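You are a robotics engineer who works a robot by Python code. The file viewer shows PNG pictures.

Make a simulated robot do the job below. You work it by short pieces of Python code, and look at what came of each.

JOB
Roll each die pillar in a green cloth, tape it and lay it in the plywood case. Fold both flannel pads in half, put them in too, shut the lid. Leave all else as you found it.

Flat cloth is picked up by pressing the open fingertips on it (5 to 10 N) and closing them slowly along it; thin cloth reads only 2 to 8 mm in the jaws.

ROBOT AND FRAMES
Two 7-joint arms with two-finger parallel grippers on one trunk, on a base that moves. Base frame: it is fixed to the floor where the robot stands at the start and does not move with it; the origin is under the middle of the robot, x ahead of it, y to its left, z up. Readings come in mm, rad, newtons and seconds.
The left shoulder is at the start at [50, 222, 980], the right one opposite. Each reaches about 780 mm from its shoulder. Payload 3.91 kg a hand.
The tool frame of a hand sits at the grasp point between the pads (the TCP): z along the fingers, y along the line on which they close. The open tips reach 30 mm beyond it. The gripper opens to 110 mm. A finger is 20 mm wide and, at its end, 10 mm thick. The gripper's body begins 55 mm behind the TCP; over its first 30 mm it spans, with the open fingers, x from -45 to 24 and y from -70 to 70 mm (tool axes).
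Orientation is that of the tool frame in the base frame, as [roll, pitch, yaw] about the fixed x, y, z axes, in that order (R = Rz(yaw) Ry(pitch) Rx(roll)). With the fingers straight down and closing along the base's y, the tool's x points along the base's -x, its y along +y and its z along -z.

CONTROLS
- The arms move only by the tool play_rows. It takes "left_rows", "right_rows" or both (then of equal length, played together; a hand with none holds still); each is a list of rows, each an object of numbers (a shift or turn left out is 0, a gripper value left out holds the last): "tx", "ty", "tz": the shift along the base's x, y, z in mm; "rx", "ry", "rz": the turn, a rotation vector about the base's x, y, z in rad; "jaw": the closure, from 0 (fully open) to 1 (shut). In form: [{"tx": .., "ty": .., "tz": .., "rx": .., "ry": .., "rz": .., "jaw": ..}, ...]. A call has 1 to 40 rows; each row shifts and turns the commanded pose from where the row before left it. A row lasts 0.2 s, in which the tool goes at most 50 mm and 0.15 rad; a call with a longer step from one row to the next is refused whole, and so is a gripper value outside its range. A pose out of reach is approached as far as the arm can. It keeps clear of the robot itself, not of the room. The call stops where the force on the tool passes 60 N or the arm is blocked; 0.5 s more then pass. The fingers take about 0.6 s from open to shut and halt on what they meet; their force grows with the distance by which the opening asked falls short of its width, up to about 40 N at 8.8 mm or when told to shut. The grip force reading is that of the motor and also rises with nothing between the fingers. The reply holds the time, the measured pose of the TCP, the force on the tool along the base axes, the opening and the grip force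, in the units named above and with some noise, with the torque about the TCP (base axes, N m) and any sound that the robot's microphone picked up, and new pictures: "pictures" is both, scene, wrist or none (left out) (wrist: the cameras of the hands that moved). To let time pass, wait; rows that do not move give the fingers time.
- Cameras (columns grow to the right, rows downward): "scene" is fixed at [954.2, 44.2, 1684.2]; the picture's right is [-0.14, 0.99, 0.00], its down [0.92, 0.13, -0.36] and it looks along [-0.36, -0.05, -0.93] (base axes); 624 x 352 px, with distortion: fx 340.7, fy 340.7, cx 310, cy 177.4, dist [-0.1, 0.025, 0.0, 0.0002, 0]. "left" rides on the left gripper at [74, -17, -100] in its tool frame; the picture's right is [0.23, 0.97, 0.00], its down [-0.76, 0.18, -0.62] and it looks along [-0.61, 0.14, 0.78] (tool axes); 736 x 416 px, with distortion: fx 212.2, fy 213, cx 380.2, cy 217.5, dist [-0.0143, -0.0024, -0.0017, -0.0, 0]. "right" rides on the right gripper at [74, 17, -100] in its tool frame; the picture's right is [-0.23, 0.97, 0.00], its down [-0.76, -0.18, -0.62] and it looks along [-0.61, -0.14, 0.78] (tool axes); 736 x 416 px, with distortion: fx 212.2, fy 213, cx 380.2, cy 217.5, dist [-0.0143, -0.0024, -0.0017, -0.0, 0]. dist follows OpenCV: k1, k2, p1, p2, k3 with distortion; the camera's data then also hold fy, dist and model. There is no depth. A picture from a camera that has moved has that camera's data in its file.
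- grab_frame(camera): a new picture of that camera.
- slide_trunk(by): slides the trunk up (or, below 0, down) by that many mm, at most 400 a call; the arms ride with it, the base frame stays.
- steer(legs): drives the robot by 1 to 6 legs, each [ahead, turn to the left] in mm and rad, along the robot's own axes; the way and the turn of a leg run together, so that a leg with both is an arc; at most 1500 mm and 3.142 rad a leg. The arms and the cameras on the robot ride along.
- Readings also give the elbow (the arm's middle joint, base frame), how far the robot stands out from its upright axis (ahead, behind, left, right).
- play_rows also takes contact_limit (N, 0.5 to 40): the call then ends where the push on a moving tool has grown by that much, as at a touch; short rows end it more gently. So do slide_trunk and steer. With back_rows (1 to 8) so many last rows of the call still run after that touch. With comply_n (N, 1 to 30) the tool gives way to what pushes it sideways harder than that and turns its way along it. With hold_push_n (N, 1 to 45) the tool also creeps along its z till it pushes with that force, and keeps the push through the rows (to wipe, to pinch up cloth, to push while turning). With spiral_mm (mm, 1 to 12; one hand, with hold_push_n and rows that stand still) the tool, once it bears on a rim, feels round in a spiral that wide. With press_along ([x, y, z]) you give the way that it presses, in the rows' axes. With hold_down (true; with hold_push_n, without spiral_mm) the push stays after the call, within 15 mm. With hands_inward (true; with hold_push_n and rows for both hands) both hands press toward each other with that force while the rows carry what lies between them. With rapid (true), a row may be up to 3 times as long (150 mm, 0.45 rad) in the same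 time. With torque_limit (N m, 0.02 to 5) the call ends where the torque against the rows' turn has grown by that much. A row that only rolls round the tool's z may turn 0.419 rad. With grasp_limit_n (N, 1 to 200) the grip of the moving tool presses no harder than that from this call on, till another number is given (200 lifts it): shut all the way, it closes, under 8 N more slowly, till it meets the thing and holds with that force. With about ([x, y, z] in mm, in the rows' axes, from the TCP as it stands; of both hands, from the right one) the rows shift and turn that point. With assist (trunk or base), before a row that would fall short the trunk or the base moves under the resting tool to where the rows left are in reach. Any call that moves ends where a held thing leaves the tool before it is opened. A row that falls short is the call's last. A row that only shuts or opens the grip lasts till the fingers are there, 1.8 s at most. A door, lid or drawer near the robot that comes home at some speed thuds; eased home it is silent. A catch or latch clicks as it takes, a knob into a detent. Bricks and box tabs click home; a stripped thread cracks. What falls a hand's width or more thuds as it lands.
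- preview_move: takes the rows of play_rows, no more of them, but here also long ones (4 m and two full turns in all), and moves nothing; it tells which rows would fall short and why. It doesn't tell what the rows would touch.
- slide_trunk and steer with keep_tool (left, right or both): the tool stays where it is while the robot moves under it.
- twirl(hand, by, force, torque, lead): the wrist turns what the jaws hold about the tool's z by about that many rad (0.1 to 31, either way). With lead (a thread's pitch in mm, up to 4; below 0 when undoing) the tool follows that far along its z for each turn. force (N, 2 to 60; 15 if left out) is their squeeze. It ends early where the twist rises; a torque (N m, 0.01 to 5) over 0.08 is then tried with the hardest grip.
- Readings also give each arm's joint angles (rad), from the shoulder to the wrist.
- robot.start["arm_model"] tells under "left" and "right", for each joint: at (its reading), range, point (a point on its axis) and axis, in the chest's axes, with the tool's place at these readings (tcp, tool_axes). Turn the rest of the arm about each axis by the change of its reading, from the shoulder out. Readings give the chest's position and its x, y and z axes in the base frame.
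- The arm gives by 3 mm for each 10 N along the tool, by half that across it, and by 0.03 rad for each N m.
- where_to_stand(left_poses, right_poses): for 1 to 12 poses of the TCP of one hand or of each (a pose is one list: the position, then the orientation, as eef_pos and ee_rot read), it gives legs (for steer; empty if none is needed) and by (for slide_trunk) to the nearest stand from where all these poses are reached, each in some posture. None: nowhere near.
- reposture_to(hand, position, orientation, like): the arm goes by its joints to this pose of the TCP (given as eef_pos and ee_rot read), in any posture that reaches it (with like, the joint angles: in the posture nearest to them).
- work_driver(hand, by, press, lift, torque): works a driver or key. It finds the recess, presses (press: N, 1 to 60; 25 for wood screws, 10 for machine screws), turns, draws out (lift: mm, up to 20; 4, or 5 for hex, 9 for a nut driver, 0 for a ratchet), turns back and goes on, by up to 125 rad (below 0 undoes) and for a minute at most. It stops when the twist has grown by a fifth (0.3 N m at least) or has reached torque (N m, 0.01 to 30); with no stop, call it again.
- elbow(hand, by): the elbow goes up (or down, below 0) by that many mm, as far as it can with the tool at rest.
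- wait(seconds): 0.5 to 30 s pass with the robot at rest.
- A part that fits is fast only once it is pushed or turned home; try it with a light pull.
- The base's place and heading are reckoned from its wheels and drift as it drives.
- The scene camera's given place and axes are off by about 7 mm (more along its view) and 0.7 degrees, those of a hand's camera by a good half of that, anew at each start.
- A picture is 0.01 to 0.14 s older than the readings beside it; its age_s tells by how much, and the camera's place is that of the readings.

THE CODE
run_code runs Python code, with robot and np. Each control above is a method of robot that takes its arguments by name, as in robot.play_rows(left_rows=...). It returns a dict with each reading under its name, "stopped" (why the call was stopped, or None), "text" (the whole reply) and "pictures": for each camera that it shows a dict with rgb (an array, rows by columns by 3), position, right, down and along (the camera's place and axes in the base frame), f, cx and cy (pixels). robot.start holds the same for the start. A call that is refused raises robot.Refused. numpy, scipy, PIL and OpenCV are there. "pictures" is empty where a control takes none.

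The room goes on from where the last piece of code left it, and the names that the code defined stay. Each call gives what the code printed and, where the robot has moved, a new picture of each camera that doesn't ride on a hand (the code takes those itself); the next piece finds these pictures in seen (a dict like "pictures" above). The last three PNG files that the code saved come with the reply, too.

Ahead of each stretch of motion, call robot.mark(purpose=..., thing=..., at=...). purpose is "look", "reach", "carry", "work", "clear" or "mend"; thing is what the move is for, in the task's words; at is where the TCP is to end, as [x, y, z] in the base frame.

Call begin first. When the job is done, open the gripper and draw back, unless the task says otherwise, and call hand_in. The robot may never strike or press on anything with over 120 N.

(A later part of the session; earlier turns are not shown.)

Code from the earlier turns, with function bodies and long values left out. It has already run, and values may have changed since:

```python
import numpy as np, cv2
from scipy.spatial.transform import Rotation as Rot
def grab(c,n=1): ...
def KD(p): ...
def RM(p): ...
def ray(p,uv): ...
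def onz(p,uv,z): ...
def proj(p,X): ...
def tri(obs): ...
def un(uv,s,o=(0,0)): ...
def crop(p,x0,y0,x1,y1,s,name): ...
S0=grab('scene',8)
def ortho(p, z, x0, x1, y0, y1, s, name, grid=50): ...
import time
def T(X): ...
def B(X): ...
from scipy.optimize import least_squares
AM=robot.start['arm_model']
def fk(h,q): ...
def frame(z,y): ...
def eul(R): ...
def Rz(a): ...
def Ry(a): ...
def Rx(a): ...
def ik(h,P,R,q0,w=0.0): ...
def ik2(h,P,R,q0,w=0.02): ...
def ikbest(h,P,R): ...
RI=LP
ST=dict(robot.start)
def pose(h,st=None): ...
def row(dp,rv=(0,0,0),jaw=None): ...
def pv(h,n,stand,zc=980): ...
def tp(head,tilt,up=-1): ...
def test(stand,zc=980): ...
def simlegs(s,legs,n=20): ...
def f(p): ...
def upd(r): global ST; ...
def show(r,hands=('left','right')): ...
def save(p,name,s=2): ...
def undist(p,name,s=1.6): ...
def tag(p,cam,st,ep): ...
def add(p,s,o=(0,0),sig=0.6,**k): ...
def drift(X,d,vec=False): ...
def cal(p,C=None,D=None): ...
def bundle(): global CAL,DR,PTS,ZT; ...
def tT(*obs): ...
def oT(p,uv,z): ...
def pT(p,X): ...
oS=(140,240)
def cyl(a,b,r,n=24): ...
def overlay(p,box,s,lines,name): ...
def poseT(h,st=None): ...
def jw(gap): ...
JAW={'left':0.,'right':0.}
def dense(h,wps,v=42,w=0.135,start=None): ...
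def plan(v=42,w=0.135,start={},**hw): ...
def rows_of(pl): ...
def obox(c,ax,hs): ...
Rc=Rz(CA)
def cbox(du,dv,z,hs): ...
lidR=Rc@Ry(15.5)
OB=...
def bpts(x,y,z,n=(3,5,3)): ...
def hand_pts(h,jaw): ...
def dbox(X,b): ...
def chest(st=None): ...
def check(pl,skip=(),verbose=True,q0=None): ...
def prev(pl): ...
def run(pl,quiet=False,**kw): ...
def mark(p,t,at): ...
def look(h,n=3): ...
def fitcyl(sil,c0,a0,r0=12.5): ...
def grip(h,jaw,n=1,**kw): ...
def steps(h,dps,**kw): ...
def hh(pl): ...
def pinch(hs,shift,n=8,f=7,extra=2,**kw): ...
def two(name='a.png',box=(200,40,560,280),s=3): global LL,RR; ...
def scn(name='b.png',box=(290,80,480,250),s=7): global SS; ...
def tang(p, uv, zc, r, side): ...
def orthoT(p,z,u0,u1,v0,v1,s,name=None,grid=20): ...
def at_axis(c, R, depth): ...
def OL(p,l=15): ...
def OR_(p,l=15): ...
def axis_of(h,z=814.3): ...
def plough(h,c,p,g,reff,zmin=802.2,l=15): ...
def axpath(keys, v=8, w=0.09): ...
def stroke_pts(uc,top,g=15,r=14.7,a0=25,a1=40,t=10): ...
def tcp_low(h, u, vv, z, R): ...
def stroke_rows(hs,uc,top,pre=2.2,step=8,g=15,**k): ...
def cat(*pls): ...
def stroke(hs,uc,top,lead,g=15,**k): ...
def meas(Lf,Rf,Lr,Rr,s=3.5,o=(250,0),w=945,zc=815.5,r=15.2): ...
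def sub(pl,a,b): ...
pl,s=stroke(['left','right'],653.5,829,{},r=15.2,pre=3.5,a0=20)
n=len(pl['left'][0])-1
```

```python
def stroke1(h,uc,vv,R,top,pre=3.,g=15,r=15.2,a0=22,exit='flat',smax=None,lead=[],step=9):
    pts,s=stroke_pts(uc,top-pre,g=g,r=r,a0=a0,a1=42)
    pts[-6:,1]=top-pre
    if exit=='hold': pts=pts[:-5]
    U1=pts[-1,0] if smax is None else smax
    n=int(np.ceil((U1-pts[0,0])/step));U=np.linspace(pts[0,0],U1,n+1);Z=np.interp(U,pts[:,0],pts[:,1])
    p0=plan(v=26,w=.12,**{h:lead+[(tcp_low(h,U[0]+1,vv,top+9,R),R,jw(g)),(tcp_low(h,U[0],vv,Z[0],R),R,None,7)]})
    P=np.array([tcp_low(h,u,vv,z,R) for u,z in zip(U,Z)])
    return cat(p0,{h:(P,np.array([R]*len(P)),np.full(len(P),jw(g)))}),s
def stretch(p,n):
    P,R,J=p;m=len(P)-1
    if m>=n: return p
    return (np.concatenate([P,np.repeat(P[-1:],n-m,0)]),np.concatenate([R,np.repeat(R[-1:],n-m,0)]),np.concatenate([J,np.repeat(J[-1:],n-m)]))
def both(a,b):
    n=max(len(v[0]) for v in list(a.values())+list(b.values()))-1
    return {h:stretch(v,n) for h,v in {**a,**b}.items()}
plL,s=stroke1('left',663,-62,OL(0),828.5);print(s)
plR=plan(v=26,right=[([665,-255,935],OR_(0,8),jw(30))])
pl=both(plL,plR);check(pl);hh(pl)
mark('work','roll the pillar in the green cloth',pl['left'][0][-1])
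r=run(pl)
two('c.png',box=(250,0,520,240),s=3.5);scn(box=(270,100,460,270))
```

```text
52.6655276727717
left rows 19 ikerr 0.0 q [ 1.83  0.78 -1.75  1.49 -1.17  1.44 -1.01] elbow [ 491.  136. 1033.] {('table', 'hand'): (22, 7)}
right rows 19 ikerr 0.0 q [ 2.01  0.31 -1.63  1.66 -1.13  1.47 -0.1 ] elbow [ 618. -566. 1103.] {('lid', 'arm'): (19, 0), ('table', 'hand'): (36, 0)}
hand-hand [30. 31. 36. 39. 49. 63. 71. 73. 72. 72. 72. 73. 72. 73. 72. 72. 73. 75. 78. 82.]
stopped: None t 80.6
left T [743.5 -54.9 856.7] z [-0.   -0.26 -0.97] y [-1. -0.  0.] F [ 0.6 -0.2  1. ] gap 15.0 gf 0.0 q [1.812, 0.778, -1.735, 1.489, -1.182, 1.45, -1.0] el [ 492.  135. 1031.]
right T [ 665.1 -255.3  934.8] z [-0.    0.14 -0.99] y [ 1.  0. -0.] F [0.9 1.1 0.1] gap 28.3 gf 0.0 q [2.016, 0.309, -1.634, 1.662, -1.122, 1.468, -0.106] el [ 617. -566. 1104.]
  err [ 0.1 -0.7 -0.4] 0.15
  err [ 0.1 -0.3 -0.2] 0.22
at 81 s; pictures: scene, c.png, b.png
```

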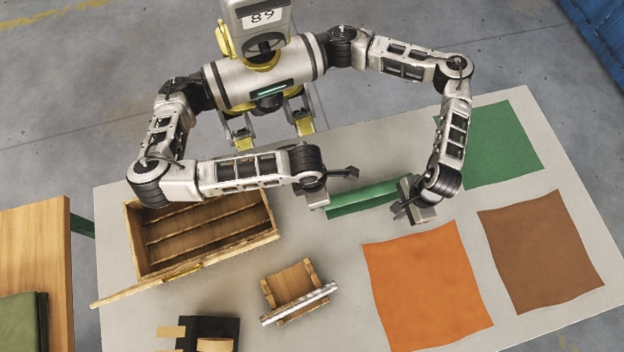

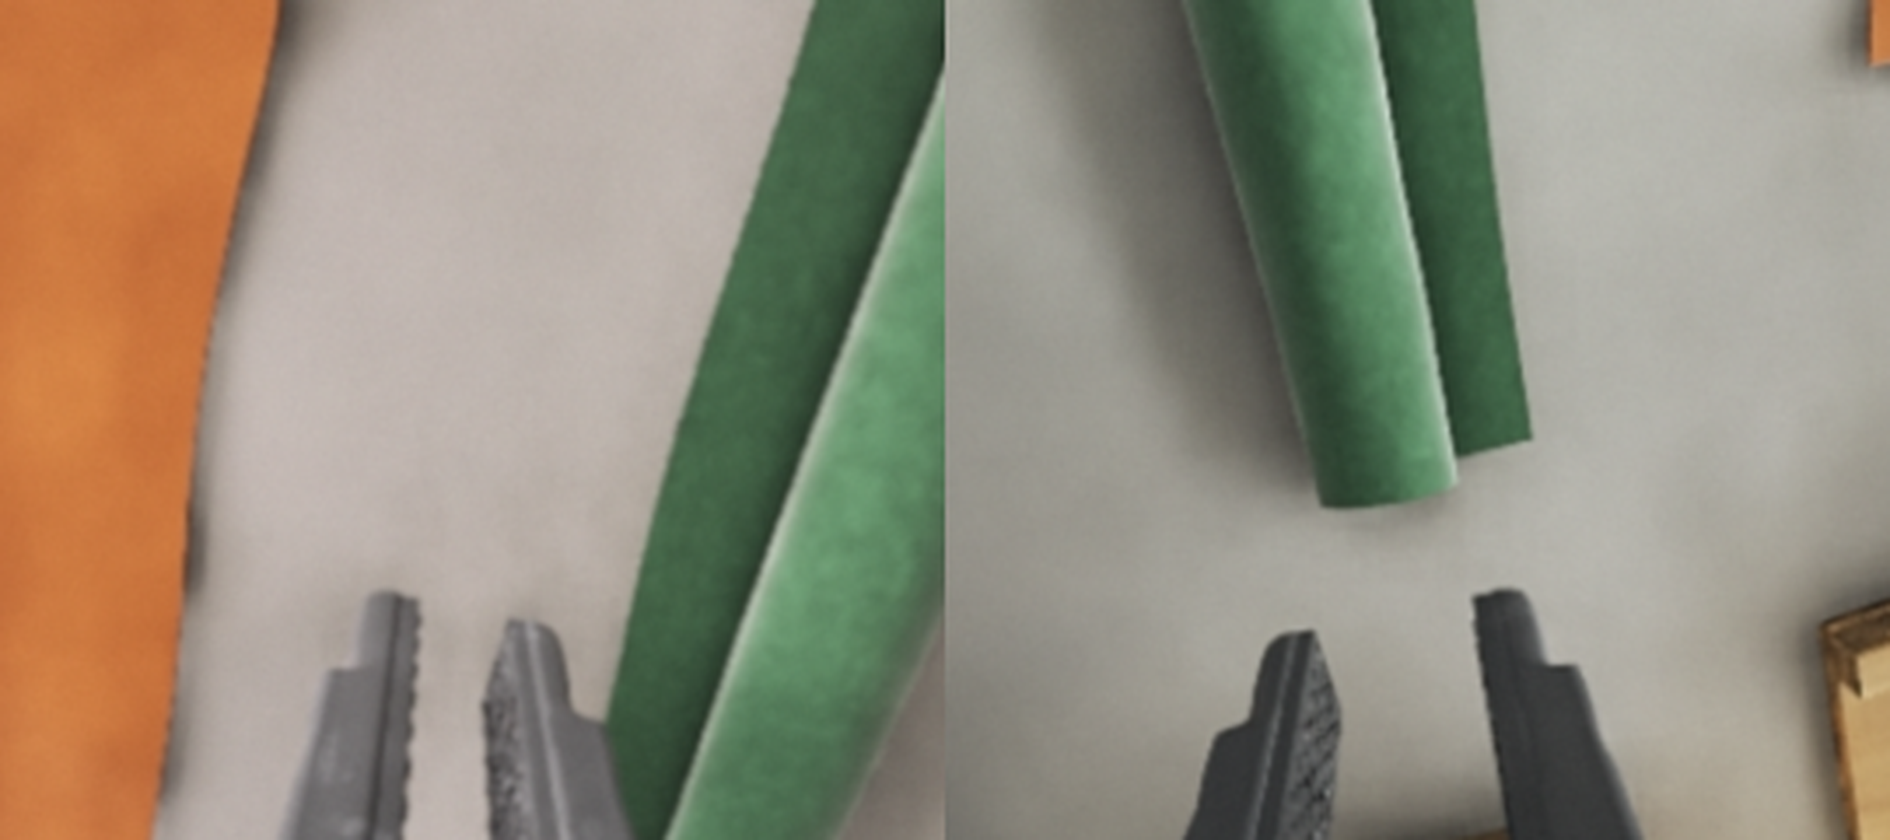

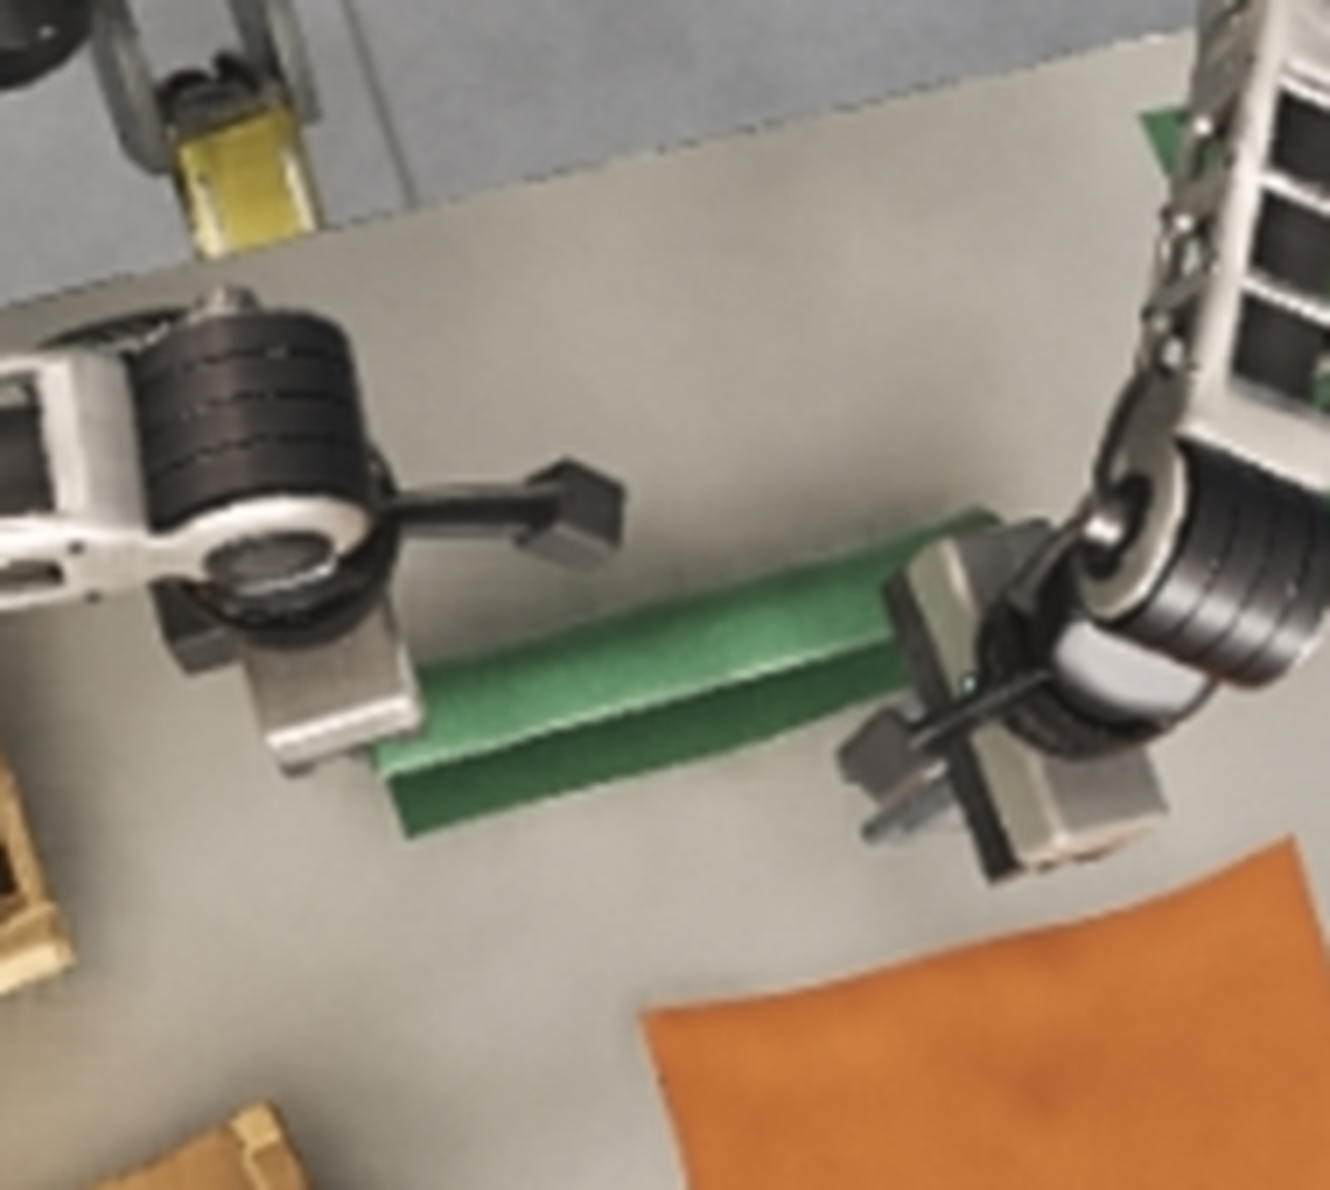

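```python
meas([(942,75),(800,500),(680,815)],[(1368,2),(1420,250),(1452,460)],[(940,620),(830,830)],[(1183,2),(1260,270),(1315,480)])
ORr=OR_(0,4);OLl=OL(0,30)
plR,s=stroke1('right',666.5,-150,ORr,828.3,g=20,exit='hold');print(s)
plR=sub(plR,0,len(plR['right'][0])-1)
plL=plan(v=26,w=.1,left=[(tcp_low('left',735,-50,842,OL(0,20)),OL(0,20)),(tcp_low('left',688,-42,846,OLl),OLl,jw(20))])
pl=both(plL,plR);check(pl);hh(pl);prev(pl);print(pl['right'][0][-3:])
```

```text
front [[666.5, -172.3], [663.3, -104.0], [662.9, -31.5]] [[664.3, -133.5], [666.2, -181.2], [665.0, -231.6]]
rear [[658.8, -88.0], [660.7, -34.6]] [[654.5, -124.0], [656.0, -176.4], [655.9, -228.6]]
58.80636820911489
left rows 19 ikerr 0.0 q [ 1.78  1.06 -1.65  1.66 -0.99  1.42 -1.1 ] elbow [ 425.  183. 1013.] {('table', 'hand'): (23, 0)}
right rows 19 ikerr 0.0 q [ 1.83 -0.14 -1.76  1.01 -1.21  1.46 -0.33] elbow [ 623. -432. 1052.] {('table', 'hand'): (20, 14)}
hand-hand [81. 74. 54. 34. 20. 13. 11. 10. 11.  8. 12.  8. 10.  9. 10. 11.  8. 12.  8. 10.]
every row is in reach
[[ 717.19 -152.09  855.92]
 [ 725.68 -152.09  855.92]
 [ 734.16 -152.09  855.92]]
at 81 s; pictures: scene
```

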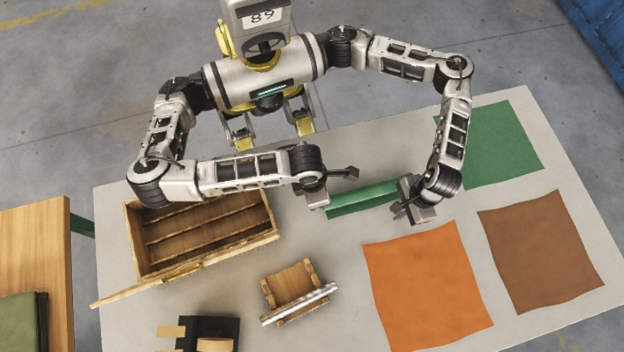

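```python
ORr=OR_(0,9)
plR,s=stroke1('right',665,-165,ORr,828.3,g=20,exit='hold')
pl=both(plL,plR);check(pl);hh(pl)
mark('work','roll the pillar in the green cloth',pl['right'][0][-1])
r=run(pl)
two('c.png',box=(250,0,520,240),s=3.5);scn(box=(270,100,460,270))
```

```text
left rows 19 ikerr 0.0 q [ 1.78  1.06 -1.65  1.66 -0.99  1.42 -1.1 ] elbow [ 425.  183. 1013.] {('table', 'hand'): (23, 0)}
right rows 19 ikerr 0.0 q [ 1.83 -0.01 -1.73  1.19 -1.23  1.37 -0.29] elbow [ 633. -470. 1053.] {('lid', 'arm'): (31, 19), ('table', 'hand'): (20, 14)}
hand-hand [81. 77. 63. 49. 41. 35. 36. 39. 38. 38. 39. 38. 38. 38. 37. 39. 38. 38. 38. 38.]
stopped: None t 85.0
left T [688.1 -27.4 877.7] z [-0.   -0.5  -0.87] y [-1. -0.  0.] F [ 1.4 -0.3  1.5] gap 19.2 gf 0.0 q [1.808, 1.061, -1.682, 1.662, -0.984, 1.414, -1.101] el [ 425.  183. 1016.]
right T [ 732.6 -169.2  856.7] z [-0.    0.15 -0.99] y [ 1.  0. -0.] F [ 1.  -0.3  1.1] gap 19.6 gf 0.0 q [1.82, -0.009, -1.717, 1.182, -1.237, 1.384, -0.293] el [ 633. -469. 1050.]
  err [ 0.1 -0.4  0.7] 0.22
  err [-0.   0.5  0.2] 0.15
at 85 s; pictures: scene, c.png, b.png
```

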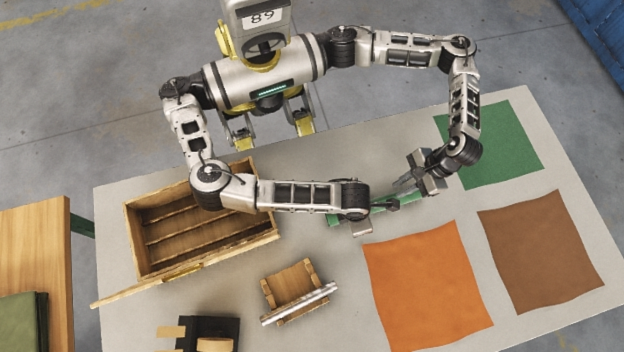

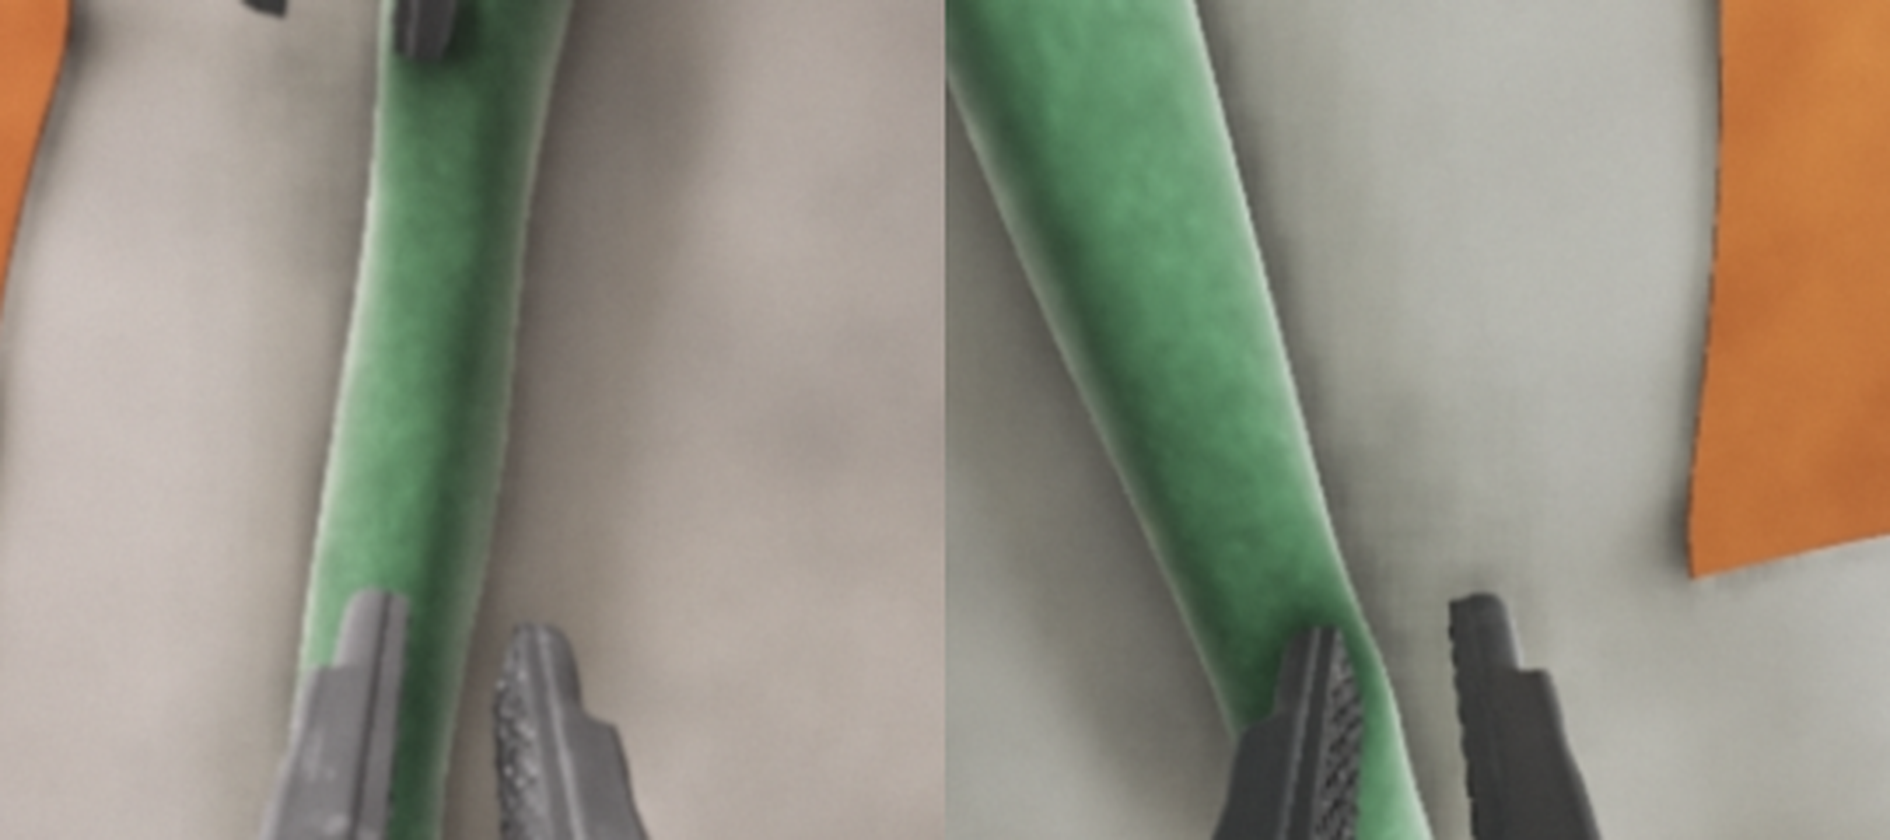

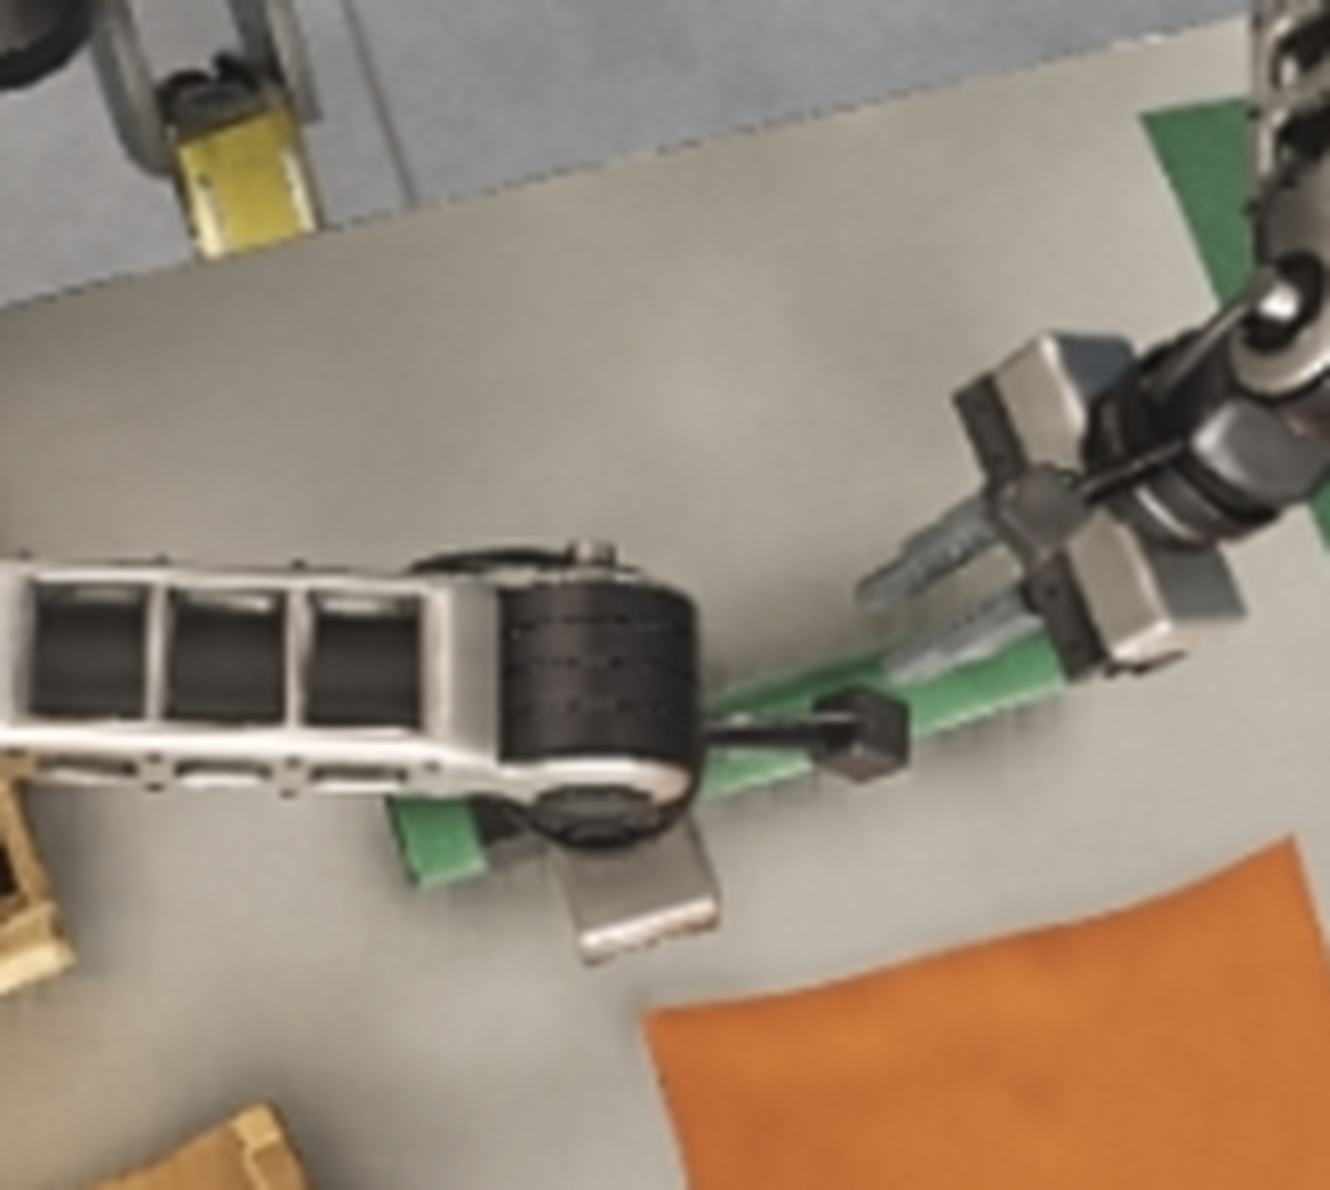

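```python
meas([(378,30),(345,350),(303,640)],[(1195,2),(1285,330),(1345,570)],[(565,30),(515,330),(470,640)],[(950,80),(1085,380),(1200,650)])
uc=712
plL,s=stroke1('left',uc,-42,OLl,826,g=20,exit='hold',a0=20)
print(plL['left'][0][:6])
```

```text
front [[710.7, -166.9], [706.0, -102.5], [704.3, -37.7]] [[707.5, -62.9], [708.5, -106.6], [708.2, -149.3]]
rear [[702.1, -178.5], [699.9, -116.0], [695.9, -45.7]] [[699.0, -62.4], [702.5, -106.1], [705.2, -159.4]]
[[688.09 -27.44 877.7 ]
 [687.84 -27.02 867.04]
 [687.39 -27.   858.47]
 [686.98 -27.   853.71]
 [686.8  -27.   853.06]
 [695.2  -27.   853.94]]
at 85 s; pictures: none, as the robot has not moved
```

```python
plL,s=stroke1('left',706,-42,OLl,826,g=20,exit='hold',a0=20,step=8)
k=int(np.argmin(plL['left'][0][:7,2]));print(k)
P,R=poseT('right')
pR=plan(v=22,right=[(P+[0,0,22],R),([690,-235,925],OR_(0,8),jw(30))])['right']
pR=tuple(np.concatenate([np.repeat(a[:1],k,0),a]) for a in pR)
pl=both(plL,{'right':pR});check(pl);hh(pl)
mark('work','roll the pillar in the green cloth',pl['left'][0][-1])
r=run(pl)
two('c.png',box=(250,0,520,240),s=3.5);scn(box=(270,120,460,290))
```

```text
4
left rows 16 ikerr 0.0 q [ 1.72  0.79 -1.69  1.23 -0.97  1.44 -1.28] elbow [ 493.  138. 1010.] {('table', 'hand'): (18, 11)}
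right rows 16 ikerr 0.0 q [ 1.97  0.23 -1.64  1.52 -1.16  1.47 -0.17] elbow [ 624. -542. 1094.] {('lid', 'arm'): (31, 4), ('table', 'hand'): (23, 0)}
hand-hand [ 36.  36.  35.  35.  35.  31.  31.  41.  57.  75.  96. 107. 107. 107. 109. 111. 114.]
stopped: None t 88.6
left T [773.1 -26.3 853.4] z [-0.   -0.5  -0.87] y [-1.    0.01 -0.  ] F [ 0.1 -0.  -0.1] gap 19.2 gf 0.0 q [1.698, 0.794, -1.656, 1.227, -0.988, 1.447, -1.286] el [ 493.  139. 1006.]
right T [ 690.  -235.2  925.6] z [ 0.    0.14 -0.99] y [ 1. -0.  0.] F [-0.1 -0.1 -0.1] gap 29.0 gf 0.1 q [1.986, 0.23, -1.656, 1.524, -1.145, 1.463, -0.173] el [ 623. -542. 1097.]
  err [ 0.   0.7 -0.6] 0.43
  err [-0.  -0.2  0.6] 0.08
at 89 s; pictures: scene, c.png, b.png
```

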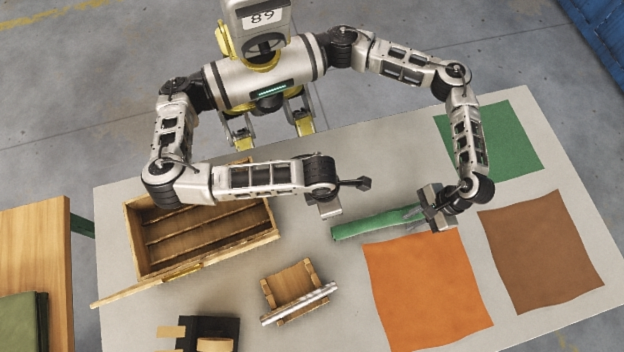

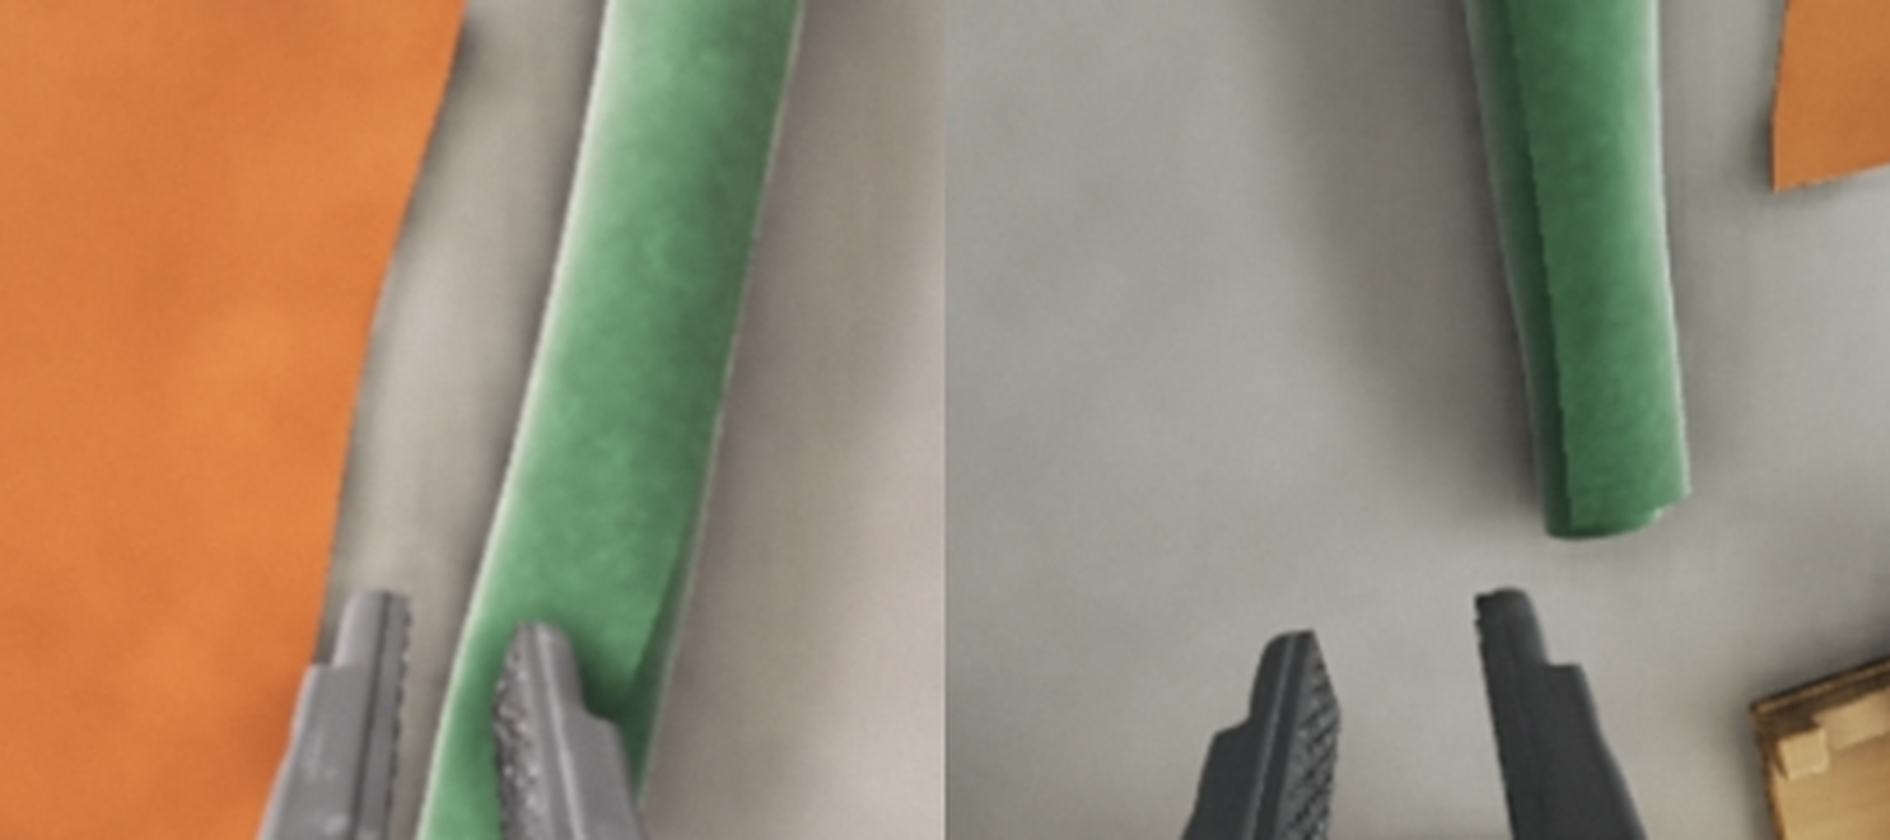

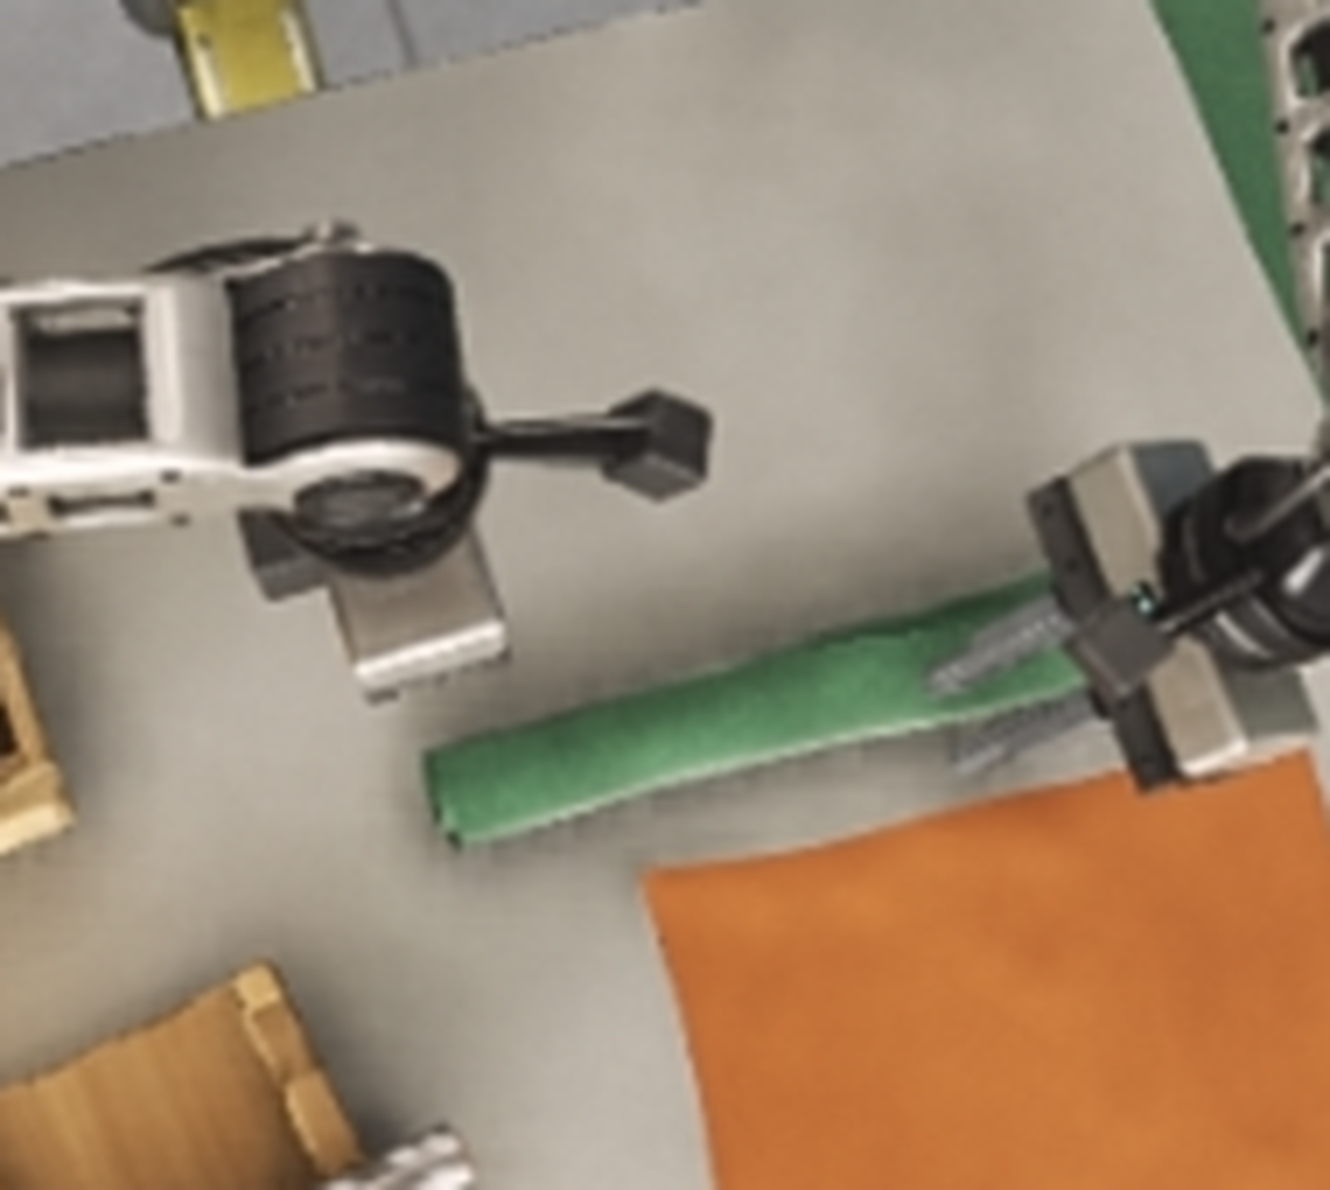

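```python
meas([(605,2),(545,330),(450,690)],[(1660,2),(1670,250),(1690,480)],[(802,2),(735,350),(660,750)],[(1462,2),(1505,280),(1545,500)],zc=816,r=16)
# rays in the u-z plane at the seam
def uzray(p,uv,z=826):
    q=cal(p);o=T(q['position']);d=T(ray(q,uv));X=o+d*(z-o[2])/d[2];return X.round(1),round(d[0]/-d[2],3)
for uv in [(1520,2),(1545,250),(1568,500)]: print('seam R',uzray(RR,un((uv[0]-945,uv[1]),3.5,(250,0))))
for uv in [(690,520),(635,680)]: print('seam L',uzray(LL,un(uv,3.5,(250,0))))
crop(RR,380,0,480,170,8,'a.png');crop(SS,320,195,440,250,14,'b.png')
```

```text
front [[750.8, -165.9], [750.0, -106.5], [755.2, -33.3]] [[748.8, -129.6], [748.6, -174.6], [751.5, -228.7]]
rear [[745.9, -177.3], [743.9, -112.2], [740.4, -29.0]] [[740.6, -120.5], [741.8, -172.2], [745.0, -225.7]]
seam R (array([ 735.1, -125.7,  826. ]), np.float64(0.142))
seam R (array([ 734.6, -168.7,  826. ]), np.float64(0.14))
seam R (array([ 733.7, -224.7,  826. ]), np.float64(0.136))
seam L (array([732. , -75.3, 826. ]), np.float64(-0.392))
seam L (array([735.8, -42.7, 826. ]), np.float64(-0.366))
at 89 s; pictures: a.png, b.png
```

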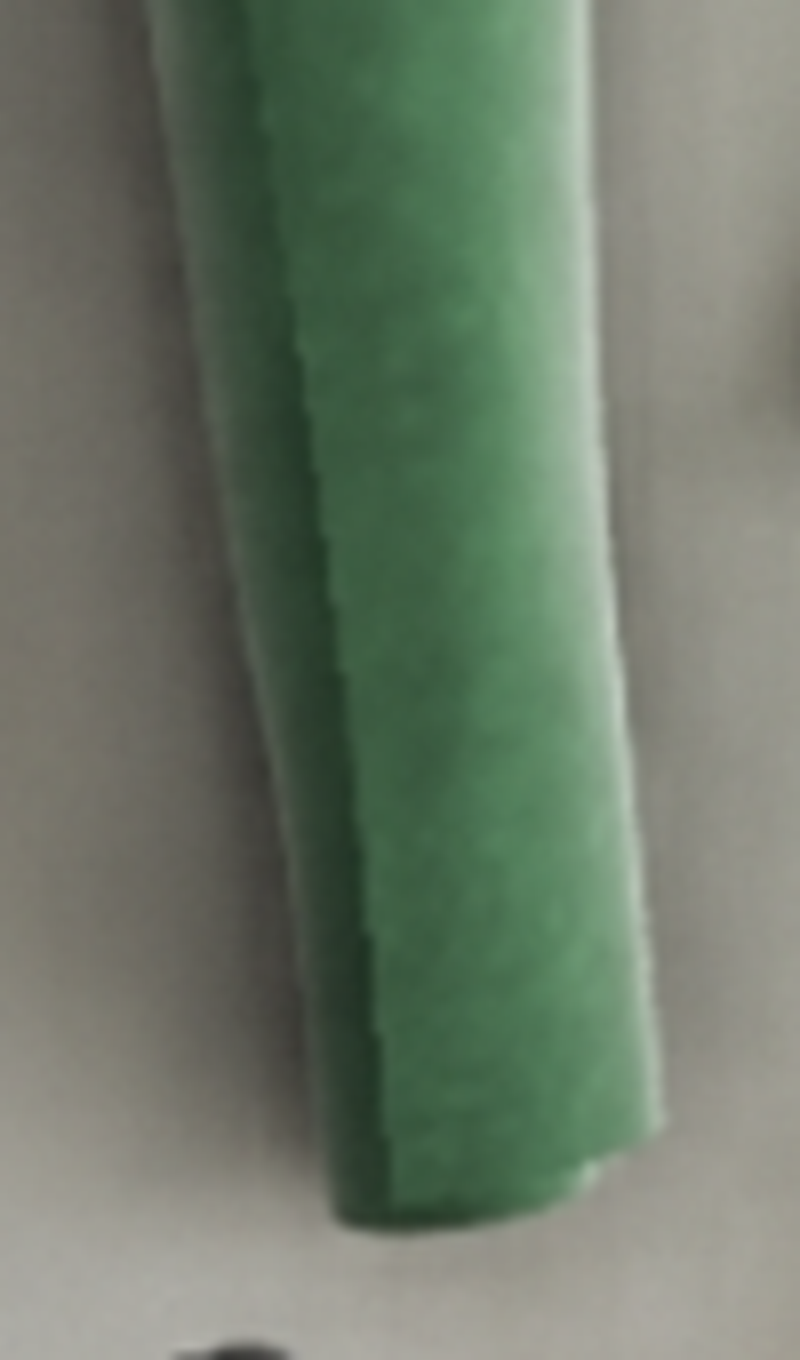

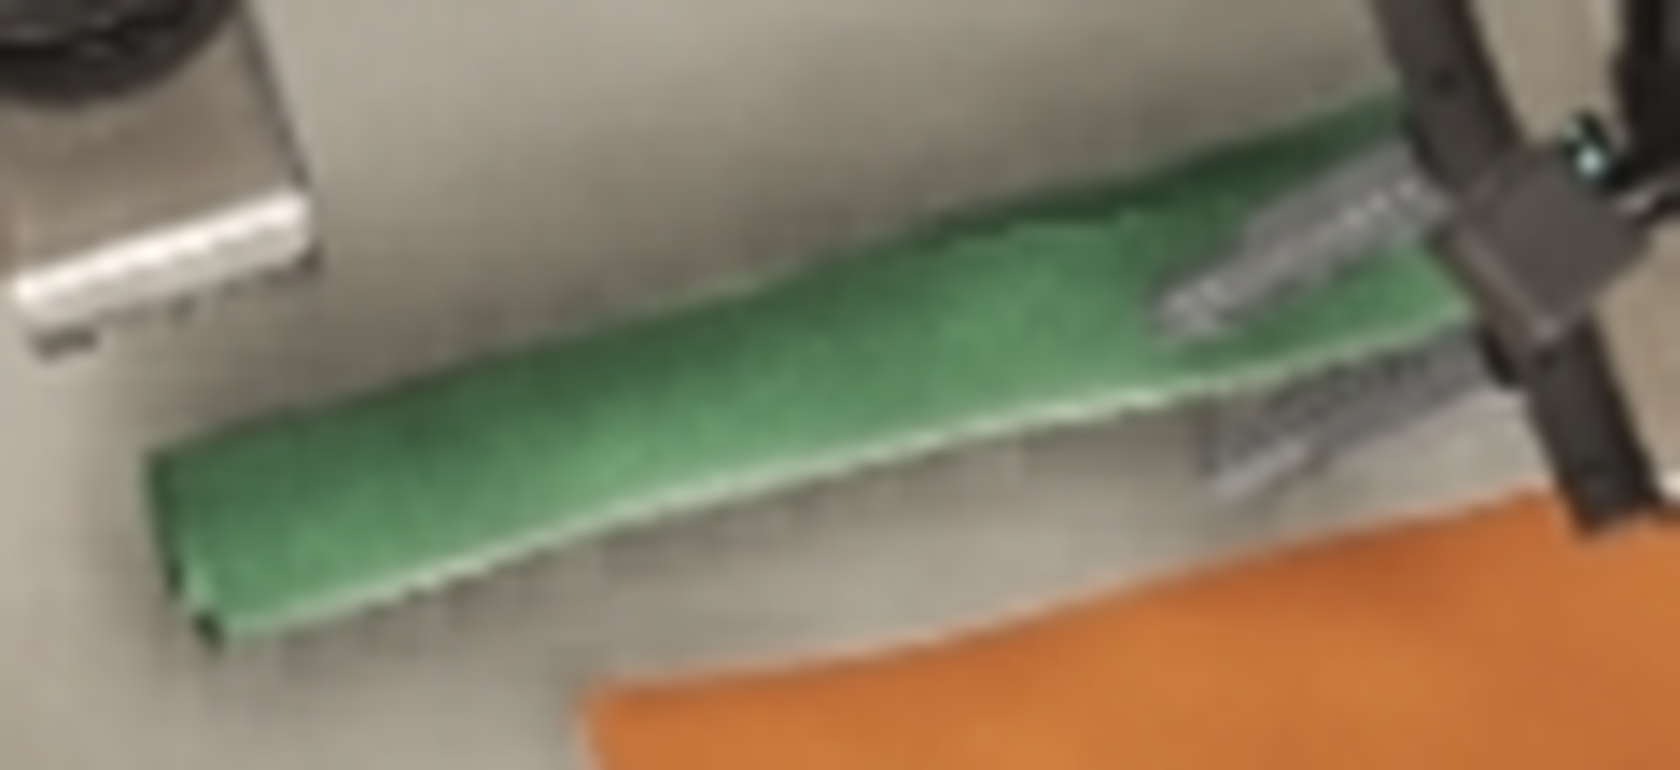

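```python
for z in (850,860,880):
    print(z,oT(S0,un([(143,688),(365,688),(360,778),(132,780),(115,888),(343,876)],8,oS),z)[:,:2].round(0).tolist())
print('bar',oT(S0,un([(315,603),(410,603),(280,870)],8,oS),860)[:,:2].round(0).tolist(),oT(S0,un([(465,605),(801,625)],8,oS),820)[:,:2].round(0).tolist())
OB['disp']=obox([935,-585,830],Rz(-15),[62,66,30]);OB['roll']=obox([940,-565,875],Rz(-15),[15,45,48])
CC=np.array([633.,-553,0])
OB['lid']=obox(CC+Rc@[111,0,0]+[0,0,897]+lidR@[3,0,104],lidR,[6,176,106])
for n,b in dict(front=cbox(-100,0,848,[5,175,48]),back=cbox(100,0,848,[5,175,48]),wl=cbox(0,170,848,[104,5,48]),wr=cbox(0,-170,848,[104,5,48])).items(): OB[n]=b
OB['table']=obox([785,-170,785],np.eye(3),[342,690,15.5])
VP=np.array([838,-765,925.]);RV=tp(62,45)
wR=[([620,-380,975],Rz(-40)@RI,jw(30)),([590,-620,985],Rz(-80)@RI),([690,-800,965],tp(40,65)),(VP,RV,jw(30))]
plR=plan(right=wR);check(plR);prev(plR)
print(plR['right'][0].round(0))
```

```text
850 [[862.0, -700.0], [878.0, -634.0], [902.0, -639.0], [887.0, -706.0], [916.0, -715.0], [928.0, -648.0]]
860 [[863.0, -695.0], [878.0, -630.0], [902.0, -636.0], [887.0, -702.0], [915.0, -711.0], [927.0, -645.0]]
880 [[864.0, -687.0], [879.0, -623.0], [902.0, -629.0], [888.0, -693.0], [915.0, -702.0], [927.0, -637.0]]
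bar [[851.0, -641.0], [858.0, -614.0], [922.0, -663.0]] [[860.0, -610.0], [891.0, -510.0]]
right rows 25 ikerr 44.2 q [ 1.38  1.07 -0.69  0.72 -1.4   1.77  0.32] elbow [ 531. -762.  966.] {('lid', 'hand'): (37, 25), ('front', 'arm'): (24, 25), ('wr', 'arm'): (24, 25)}
right hand would fall short: row 13, 14, 15, 16, 17 (row 13: joint 1, 6 at its end (1 is at the shoulder); short by 19.0 mm and 0.087 rad; another posture of the arm reaches the last pose; with assist the robot looks for a place from which the rows are in reach)
[[ 690. -235.  926.]
 [ 682. -246.  932.]
 [ 666. -268.  944.]
 [ 652. -294.  955.]
 [ 639. -321.  964.]
 [ 628. -350.  971.]
 [ 620. -382.  975.]
 [ 612. -418.  978.]
 [ 605. -461.  980.]
 [ 599. -506.  982.]
 [ 594. -550.  984.]
 [ 591. -590.  985.]
 [ 590. -623.  985.]
 [ 592. -651.  985.]
 [ 598. -680.  984.]
 [ 606. -708.  982.]
 [ 617. -735.  980.]
 [ 630. -758.  977.]
 [ 645. -777.  974.]
 [ 662. -791.  971.]
 [ 680. -799.  967.]
 [ 700. -800.  963.]
 [ 731. -795.  955.]
 [ 771. -787.  944.]
 [ 815. -773.  931.]
 [ 838. -765.  925.]]
at 89 s; pictures: scene
```

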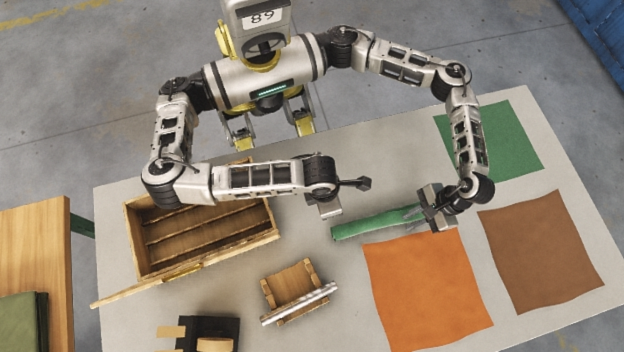

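```python
def fkv(h,Q):
    m=AM[h];n=len(Q);R=np.tile(np.eye(3),(n,1,1));t=np.zeros((n,3));pts=[]
    for i in range(7):
        p=np.array(m['point'][i]);a=np.array(m['axis'][i]);a=a/np.linalg.norm(a)
        pts.append(R@p+t)
        Ri=Rot.from_rotvec(a[None]*(Q[:,i]-m['at'][i])[:,None]).as_matrix()
        t=np.einsum('nij,nj->ni',R,p-Ri@p)+t;R=R@Ri
    c,Rch=chest()
    return (R@np.array(m['tcp'])+t)@Rch.T+c, Rch@R@np.array(m['tool_axes']).T, np.stack(pts,1)@Rch.T+c
def ikT(h,P,R,q0,w=2.):
    c,Rch=chest();return ik2(h,Rch.T@(np.array(P,float)-c),Rch.T@R,np.array(q0,float),w)
def optpath(h,Pg,Rg,qg0=None,N=12,jaw=None,extra=None,mh=35,ma=25,via=None,obs=None,start=None,q0=None,wtcp=1/250.):
    q0=np.array(ST[h+'_joint angles'] if q0 is None else q0);qg,e=ikT(h,Pg,Rg,q0 if qg0 is None else qg0,1.)
    hp=hand_pts(h,JAW[h] if jaw is None else jaw)
    if extra is not None: hp=np.vstack([hp,extra])
    rg=np.array(AM[h]['range']);obs=obs or OB
    ks=[q0]+(via or [])+[qg];Q0=np.array([np.interp(np.linspace(0,len(ks)-1,N+1),range(len(ks)),np.array(ks)[:,j]) for j in range(7)]).T
    ramp=np.minimum(1,np.minimum(np.arange(1,N),N-np.arange(1,N))/2.5)
    def res(x):
        Q=np.vstack([q0,x.reshape(-1,7)]);P,R,pts=fkv(h,Q)
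        r=[np.diff(Q,axis=0).ravel()*1.0,np.diff(Q,2,axis=0).ravel()*2.,np.diff(P,axis=0).ravel()*wtcp,np.diff(P,2,axis=0).ravel()*wtcp*2]
        r+=[(P[-1]-Pg)*.5,100*Rot.from_matrix(R[-1]@Rg.T).as_rotvec()]
        X=(np.einsum('nij,kj->nki',R[1:-1],hp)+P[1:-1,None]).reshape(-1,3)
        t=np.linspace(0,1,8)[None,:,None]
        A=np.concatenate([pts[1:,1:2]*(1-t)+pts[1:,3:4]*t,pts[1:,3:4]*(1-t)+pts[1:,5:6]*t],1).reshape(-1,3)
        for b in obs.values():
            r.append(.05*np.maximum(0,mh*ramp-dbox(X,b).reshape(N-1,-1).min(1)));r.append(.03*np.maximum(0,ma+52-dbox(A,b).reshape(N,-1).min(1)))
        r.append(10*np.maximum(0,rg[:,0]+.14-Q[1:]).ravel());r.append(10*np.maximum(0,Q[1:]-rg[:,1]+.14).ravel())
        return np.concatenate(r)
    s=least_squares(res,Q0[1:].ravel(),max_nfev=60)
    Q=np.vstack([q0,s.x.reshape(-1,7)]);P,R,_=fkv(h,Q)
    print('opt cost %.2f'%s.cost,'goal err %.1f'%np.linalg.norm(P[-1]-Pg),'q',Q[-1].round(2))
    P[-1]=Pg;R[-1]=Rg
    return [(P[i],R[i]) for i in range(1,N+1)]
t0=time.time()
wR=optpath('right',VP,RV,qg0=[1.5,1,-1.4,.8,-.6,1.4,.1],via=[np.array([1.9,1.2,-1.7,2.1,-1.3,1.5,.6])])
plR=plan(right=wR);check(plR);prev(plR);print(time.time()-t0)
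print(np.c_[plR['right'][0],plR['right'][1][:,:,2]].round(2))
```

```text
opt cost 8.99 goal err 0.0 q [ 1.75  1.16 -1.51  0.72 -0.92  1.6   0.25]
right rows 28 ikerr 0.0 q [ 1.93  1.15 -1.89  0.72 -0.71  1.55  0.2 ] elbow [ 511. -772. 1023.] {('lid', 'hand'): (-6, 21), ('lid', 'arm'): (30, 21), ('back', 'hand'): (29, 20), ('wl', 'hand'): (24, 6)}
every row is in reach
4.486072063446045
[[ 689.99 -235.22  925.6     0.      0.14   -0.99]
 [ 698.49 -253.18  936.31    0.04    0.14   -0.99]
 [ 706.49 -283.43  952.85    0.12    0.15   -0.98]
 [ 703.61 -304.02  965.02    0.19    0.1    -0.98]
 [ 696.56 -327.17  969.62    0.26    0.04   -0.97]
 [ 673.59 -364.12  966.35    0.28   -0.06   -0.96]
 [ 660.4  -395.33  951.54    0.23   -0.15   -0.96]
 [ 651.86 -421.35  925.42    0.14   -0.22   -0.96]
 [ 644.39 -439.93  913.23    0.07   -0.25   -0.97]
 [ 637.62 -454.85  904.05   -0.01   -0.25   -0.97]
 [ 634.14 -468.42  899.79   -0.08   -0.24   -0.97]
 [ 633.92 -481.91  902.5    -0.11   -0.2    -0.97]
 [ 633.8  -494.69  910.55   -0.12   -0.15   -0.98]
 [ 633.74 -506.63  920.75   -0.13   -0.09   -0.99]
 [ 634.23 -517.71  930.95   -0.12   -0.03   -0.99]
 [ 638.76 -528.26  945.1    -0.1     0.05   -0.99]
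 [ 646.96 -538.09  959.16   -0.07    0.13   -0.99]
 [ 657.6  -546.91  967.22   -0.03    0.2    -0.98]
 [ 675.88 -553.85  967.06   -0.01    0.28   -0.96]
 [ 708.55 -559.07  965.39    0.02    0.36   -0.93]
 [ 740.54 -565.86  963.94    0.06    0.43   -0.9 ]
 [ 758.73 -580.18  965.7     0.13    0.5    -0.86]
 [ 770.57 -609.79  973.1     0.21    0.55   -0.81]
 [ 785.92 -643.74  972.14    0.28    0.58   -0.77]
 [ 806.06 -675.93  957.4     0.33    0.59   -0.74]
 [ 834.77 -690.16  932.28    0.32    0.57   -0.75]
 [ 852.01 -705.88  915.9     0.31    0.56   -0.77]
 [ 846.66 -741.15  918.88    0.32    0.6    -0.73]
 [ 838.   -765.    925.      0.33    0.62   -0.71]]
at 89 s; pictures: scene
```

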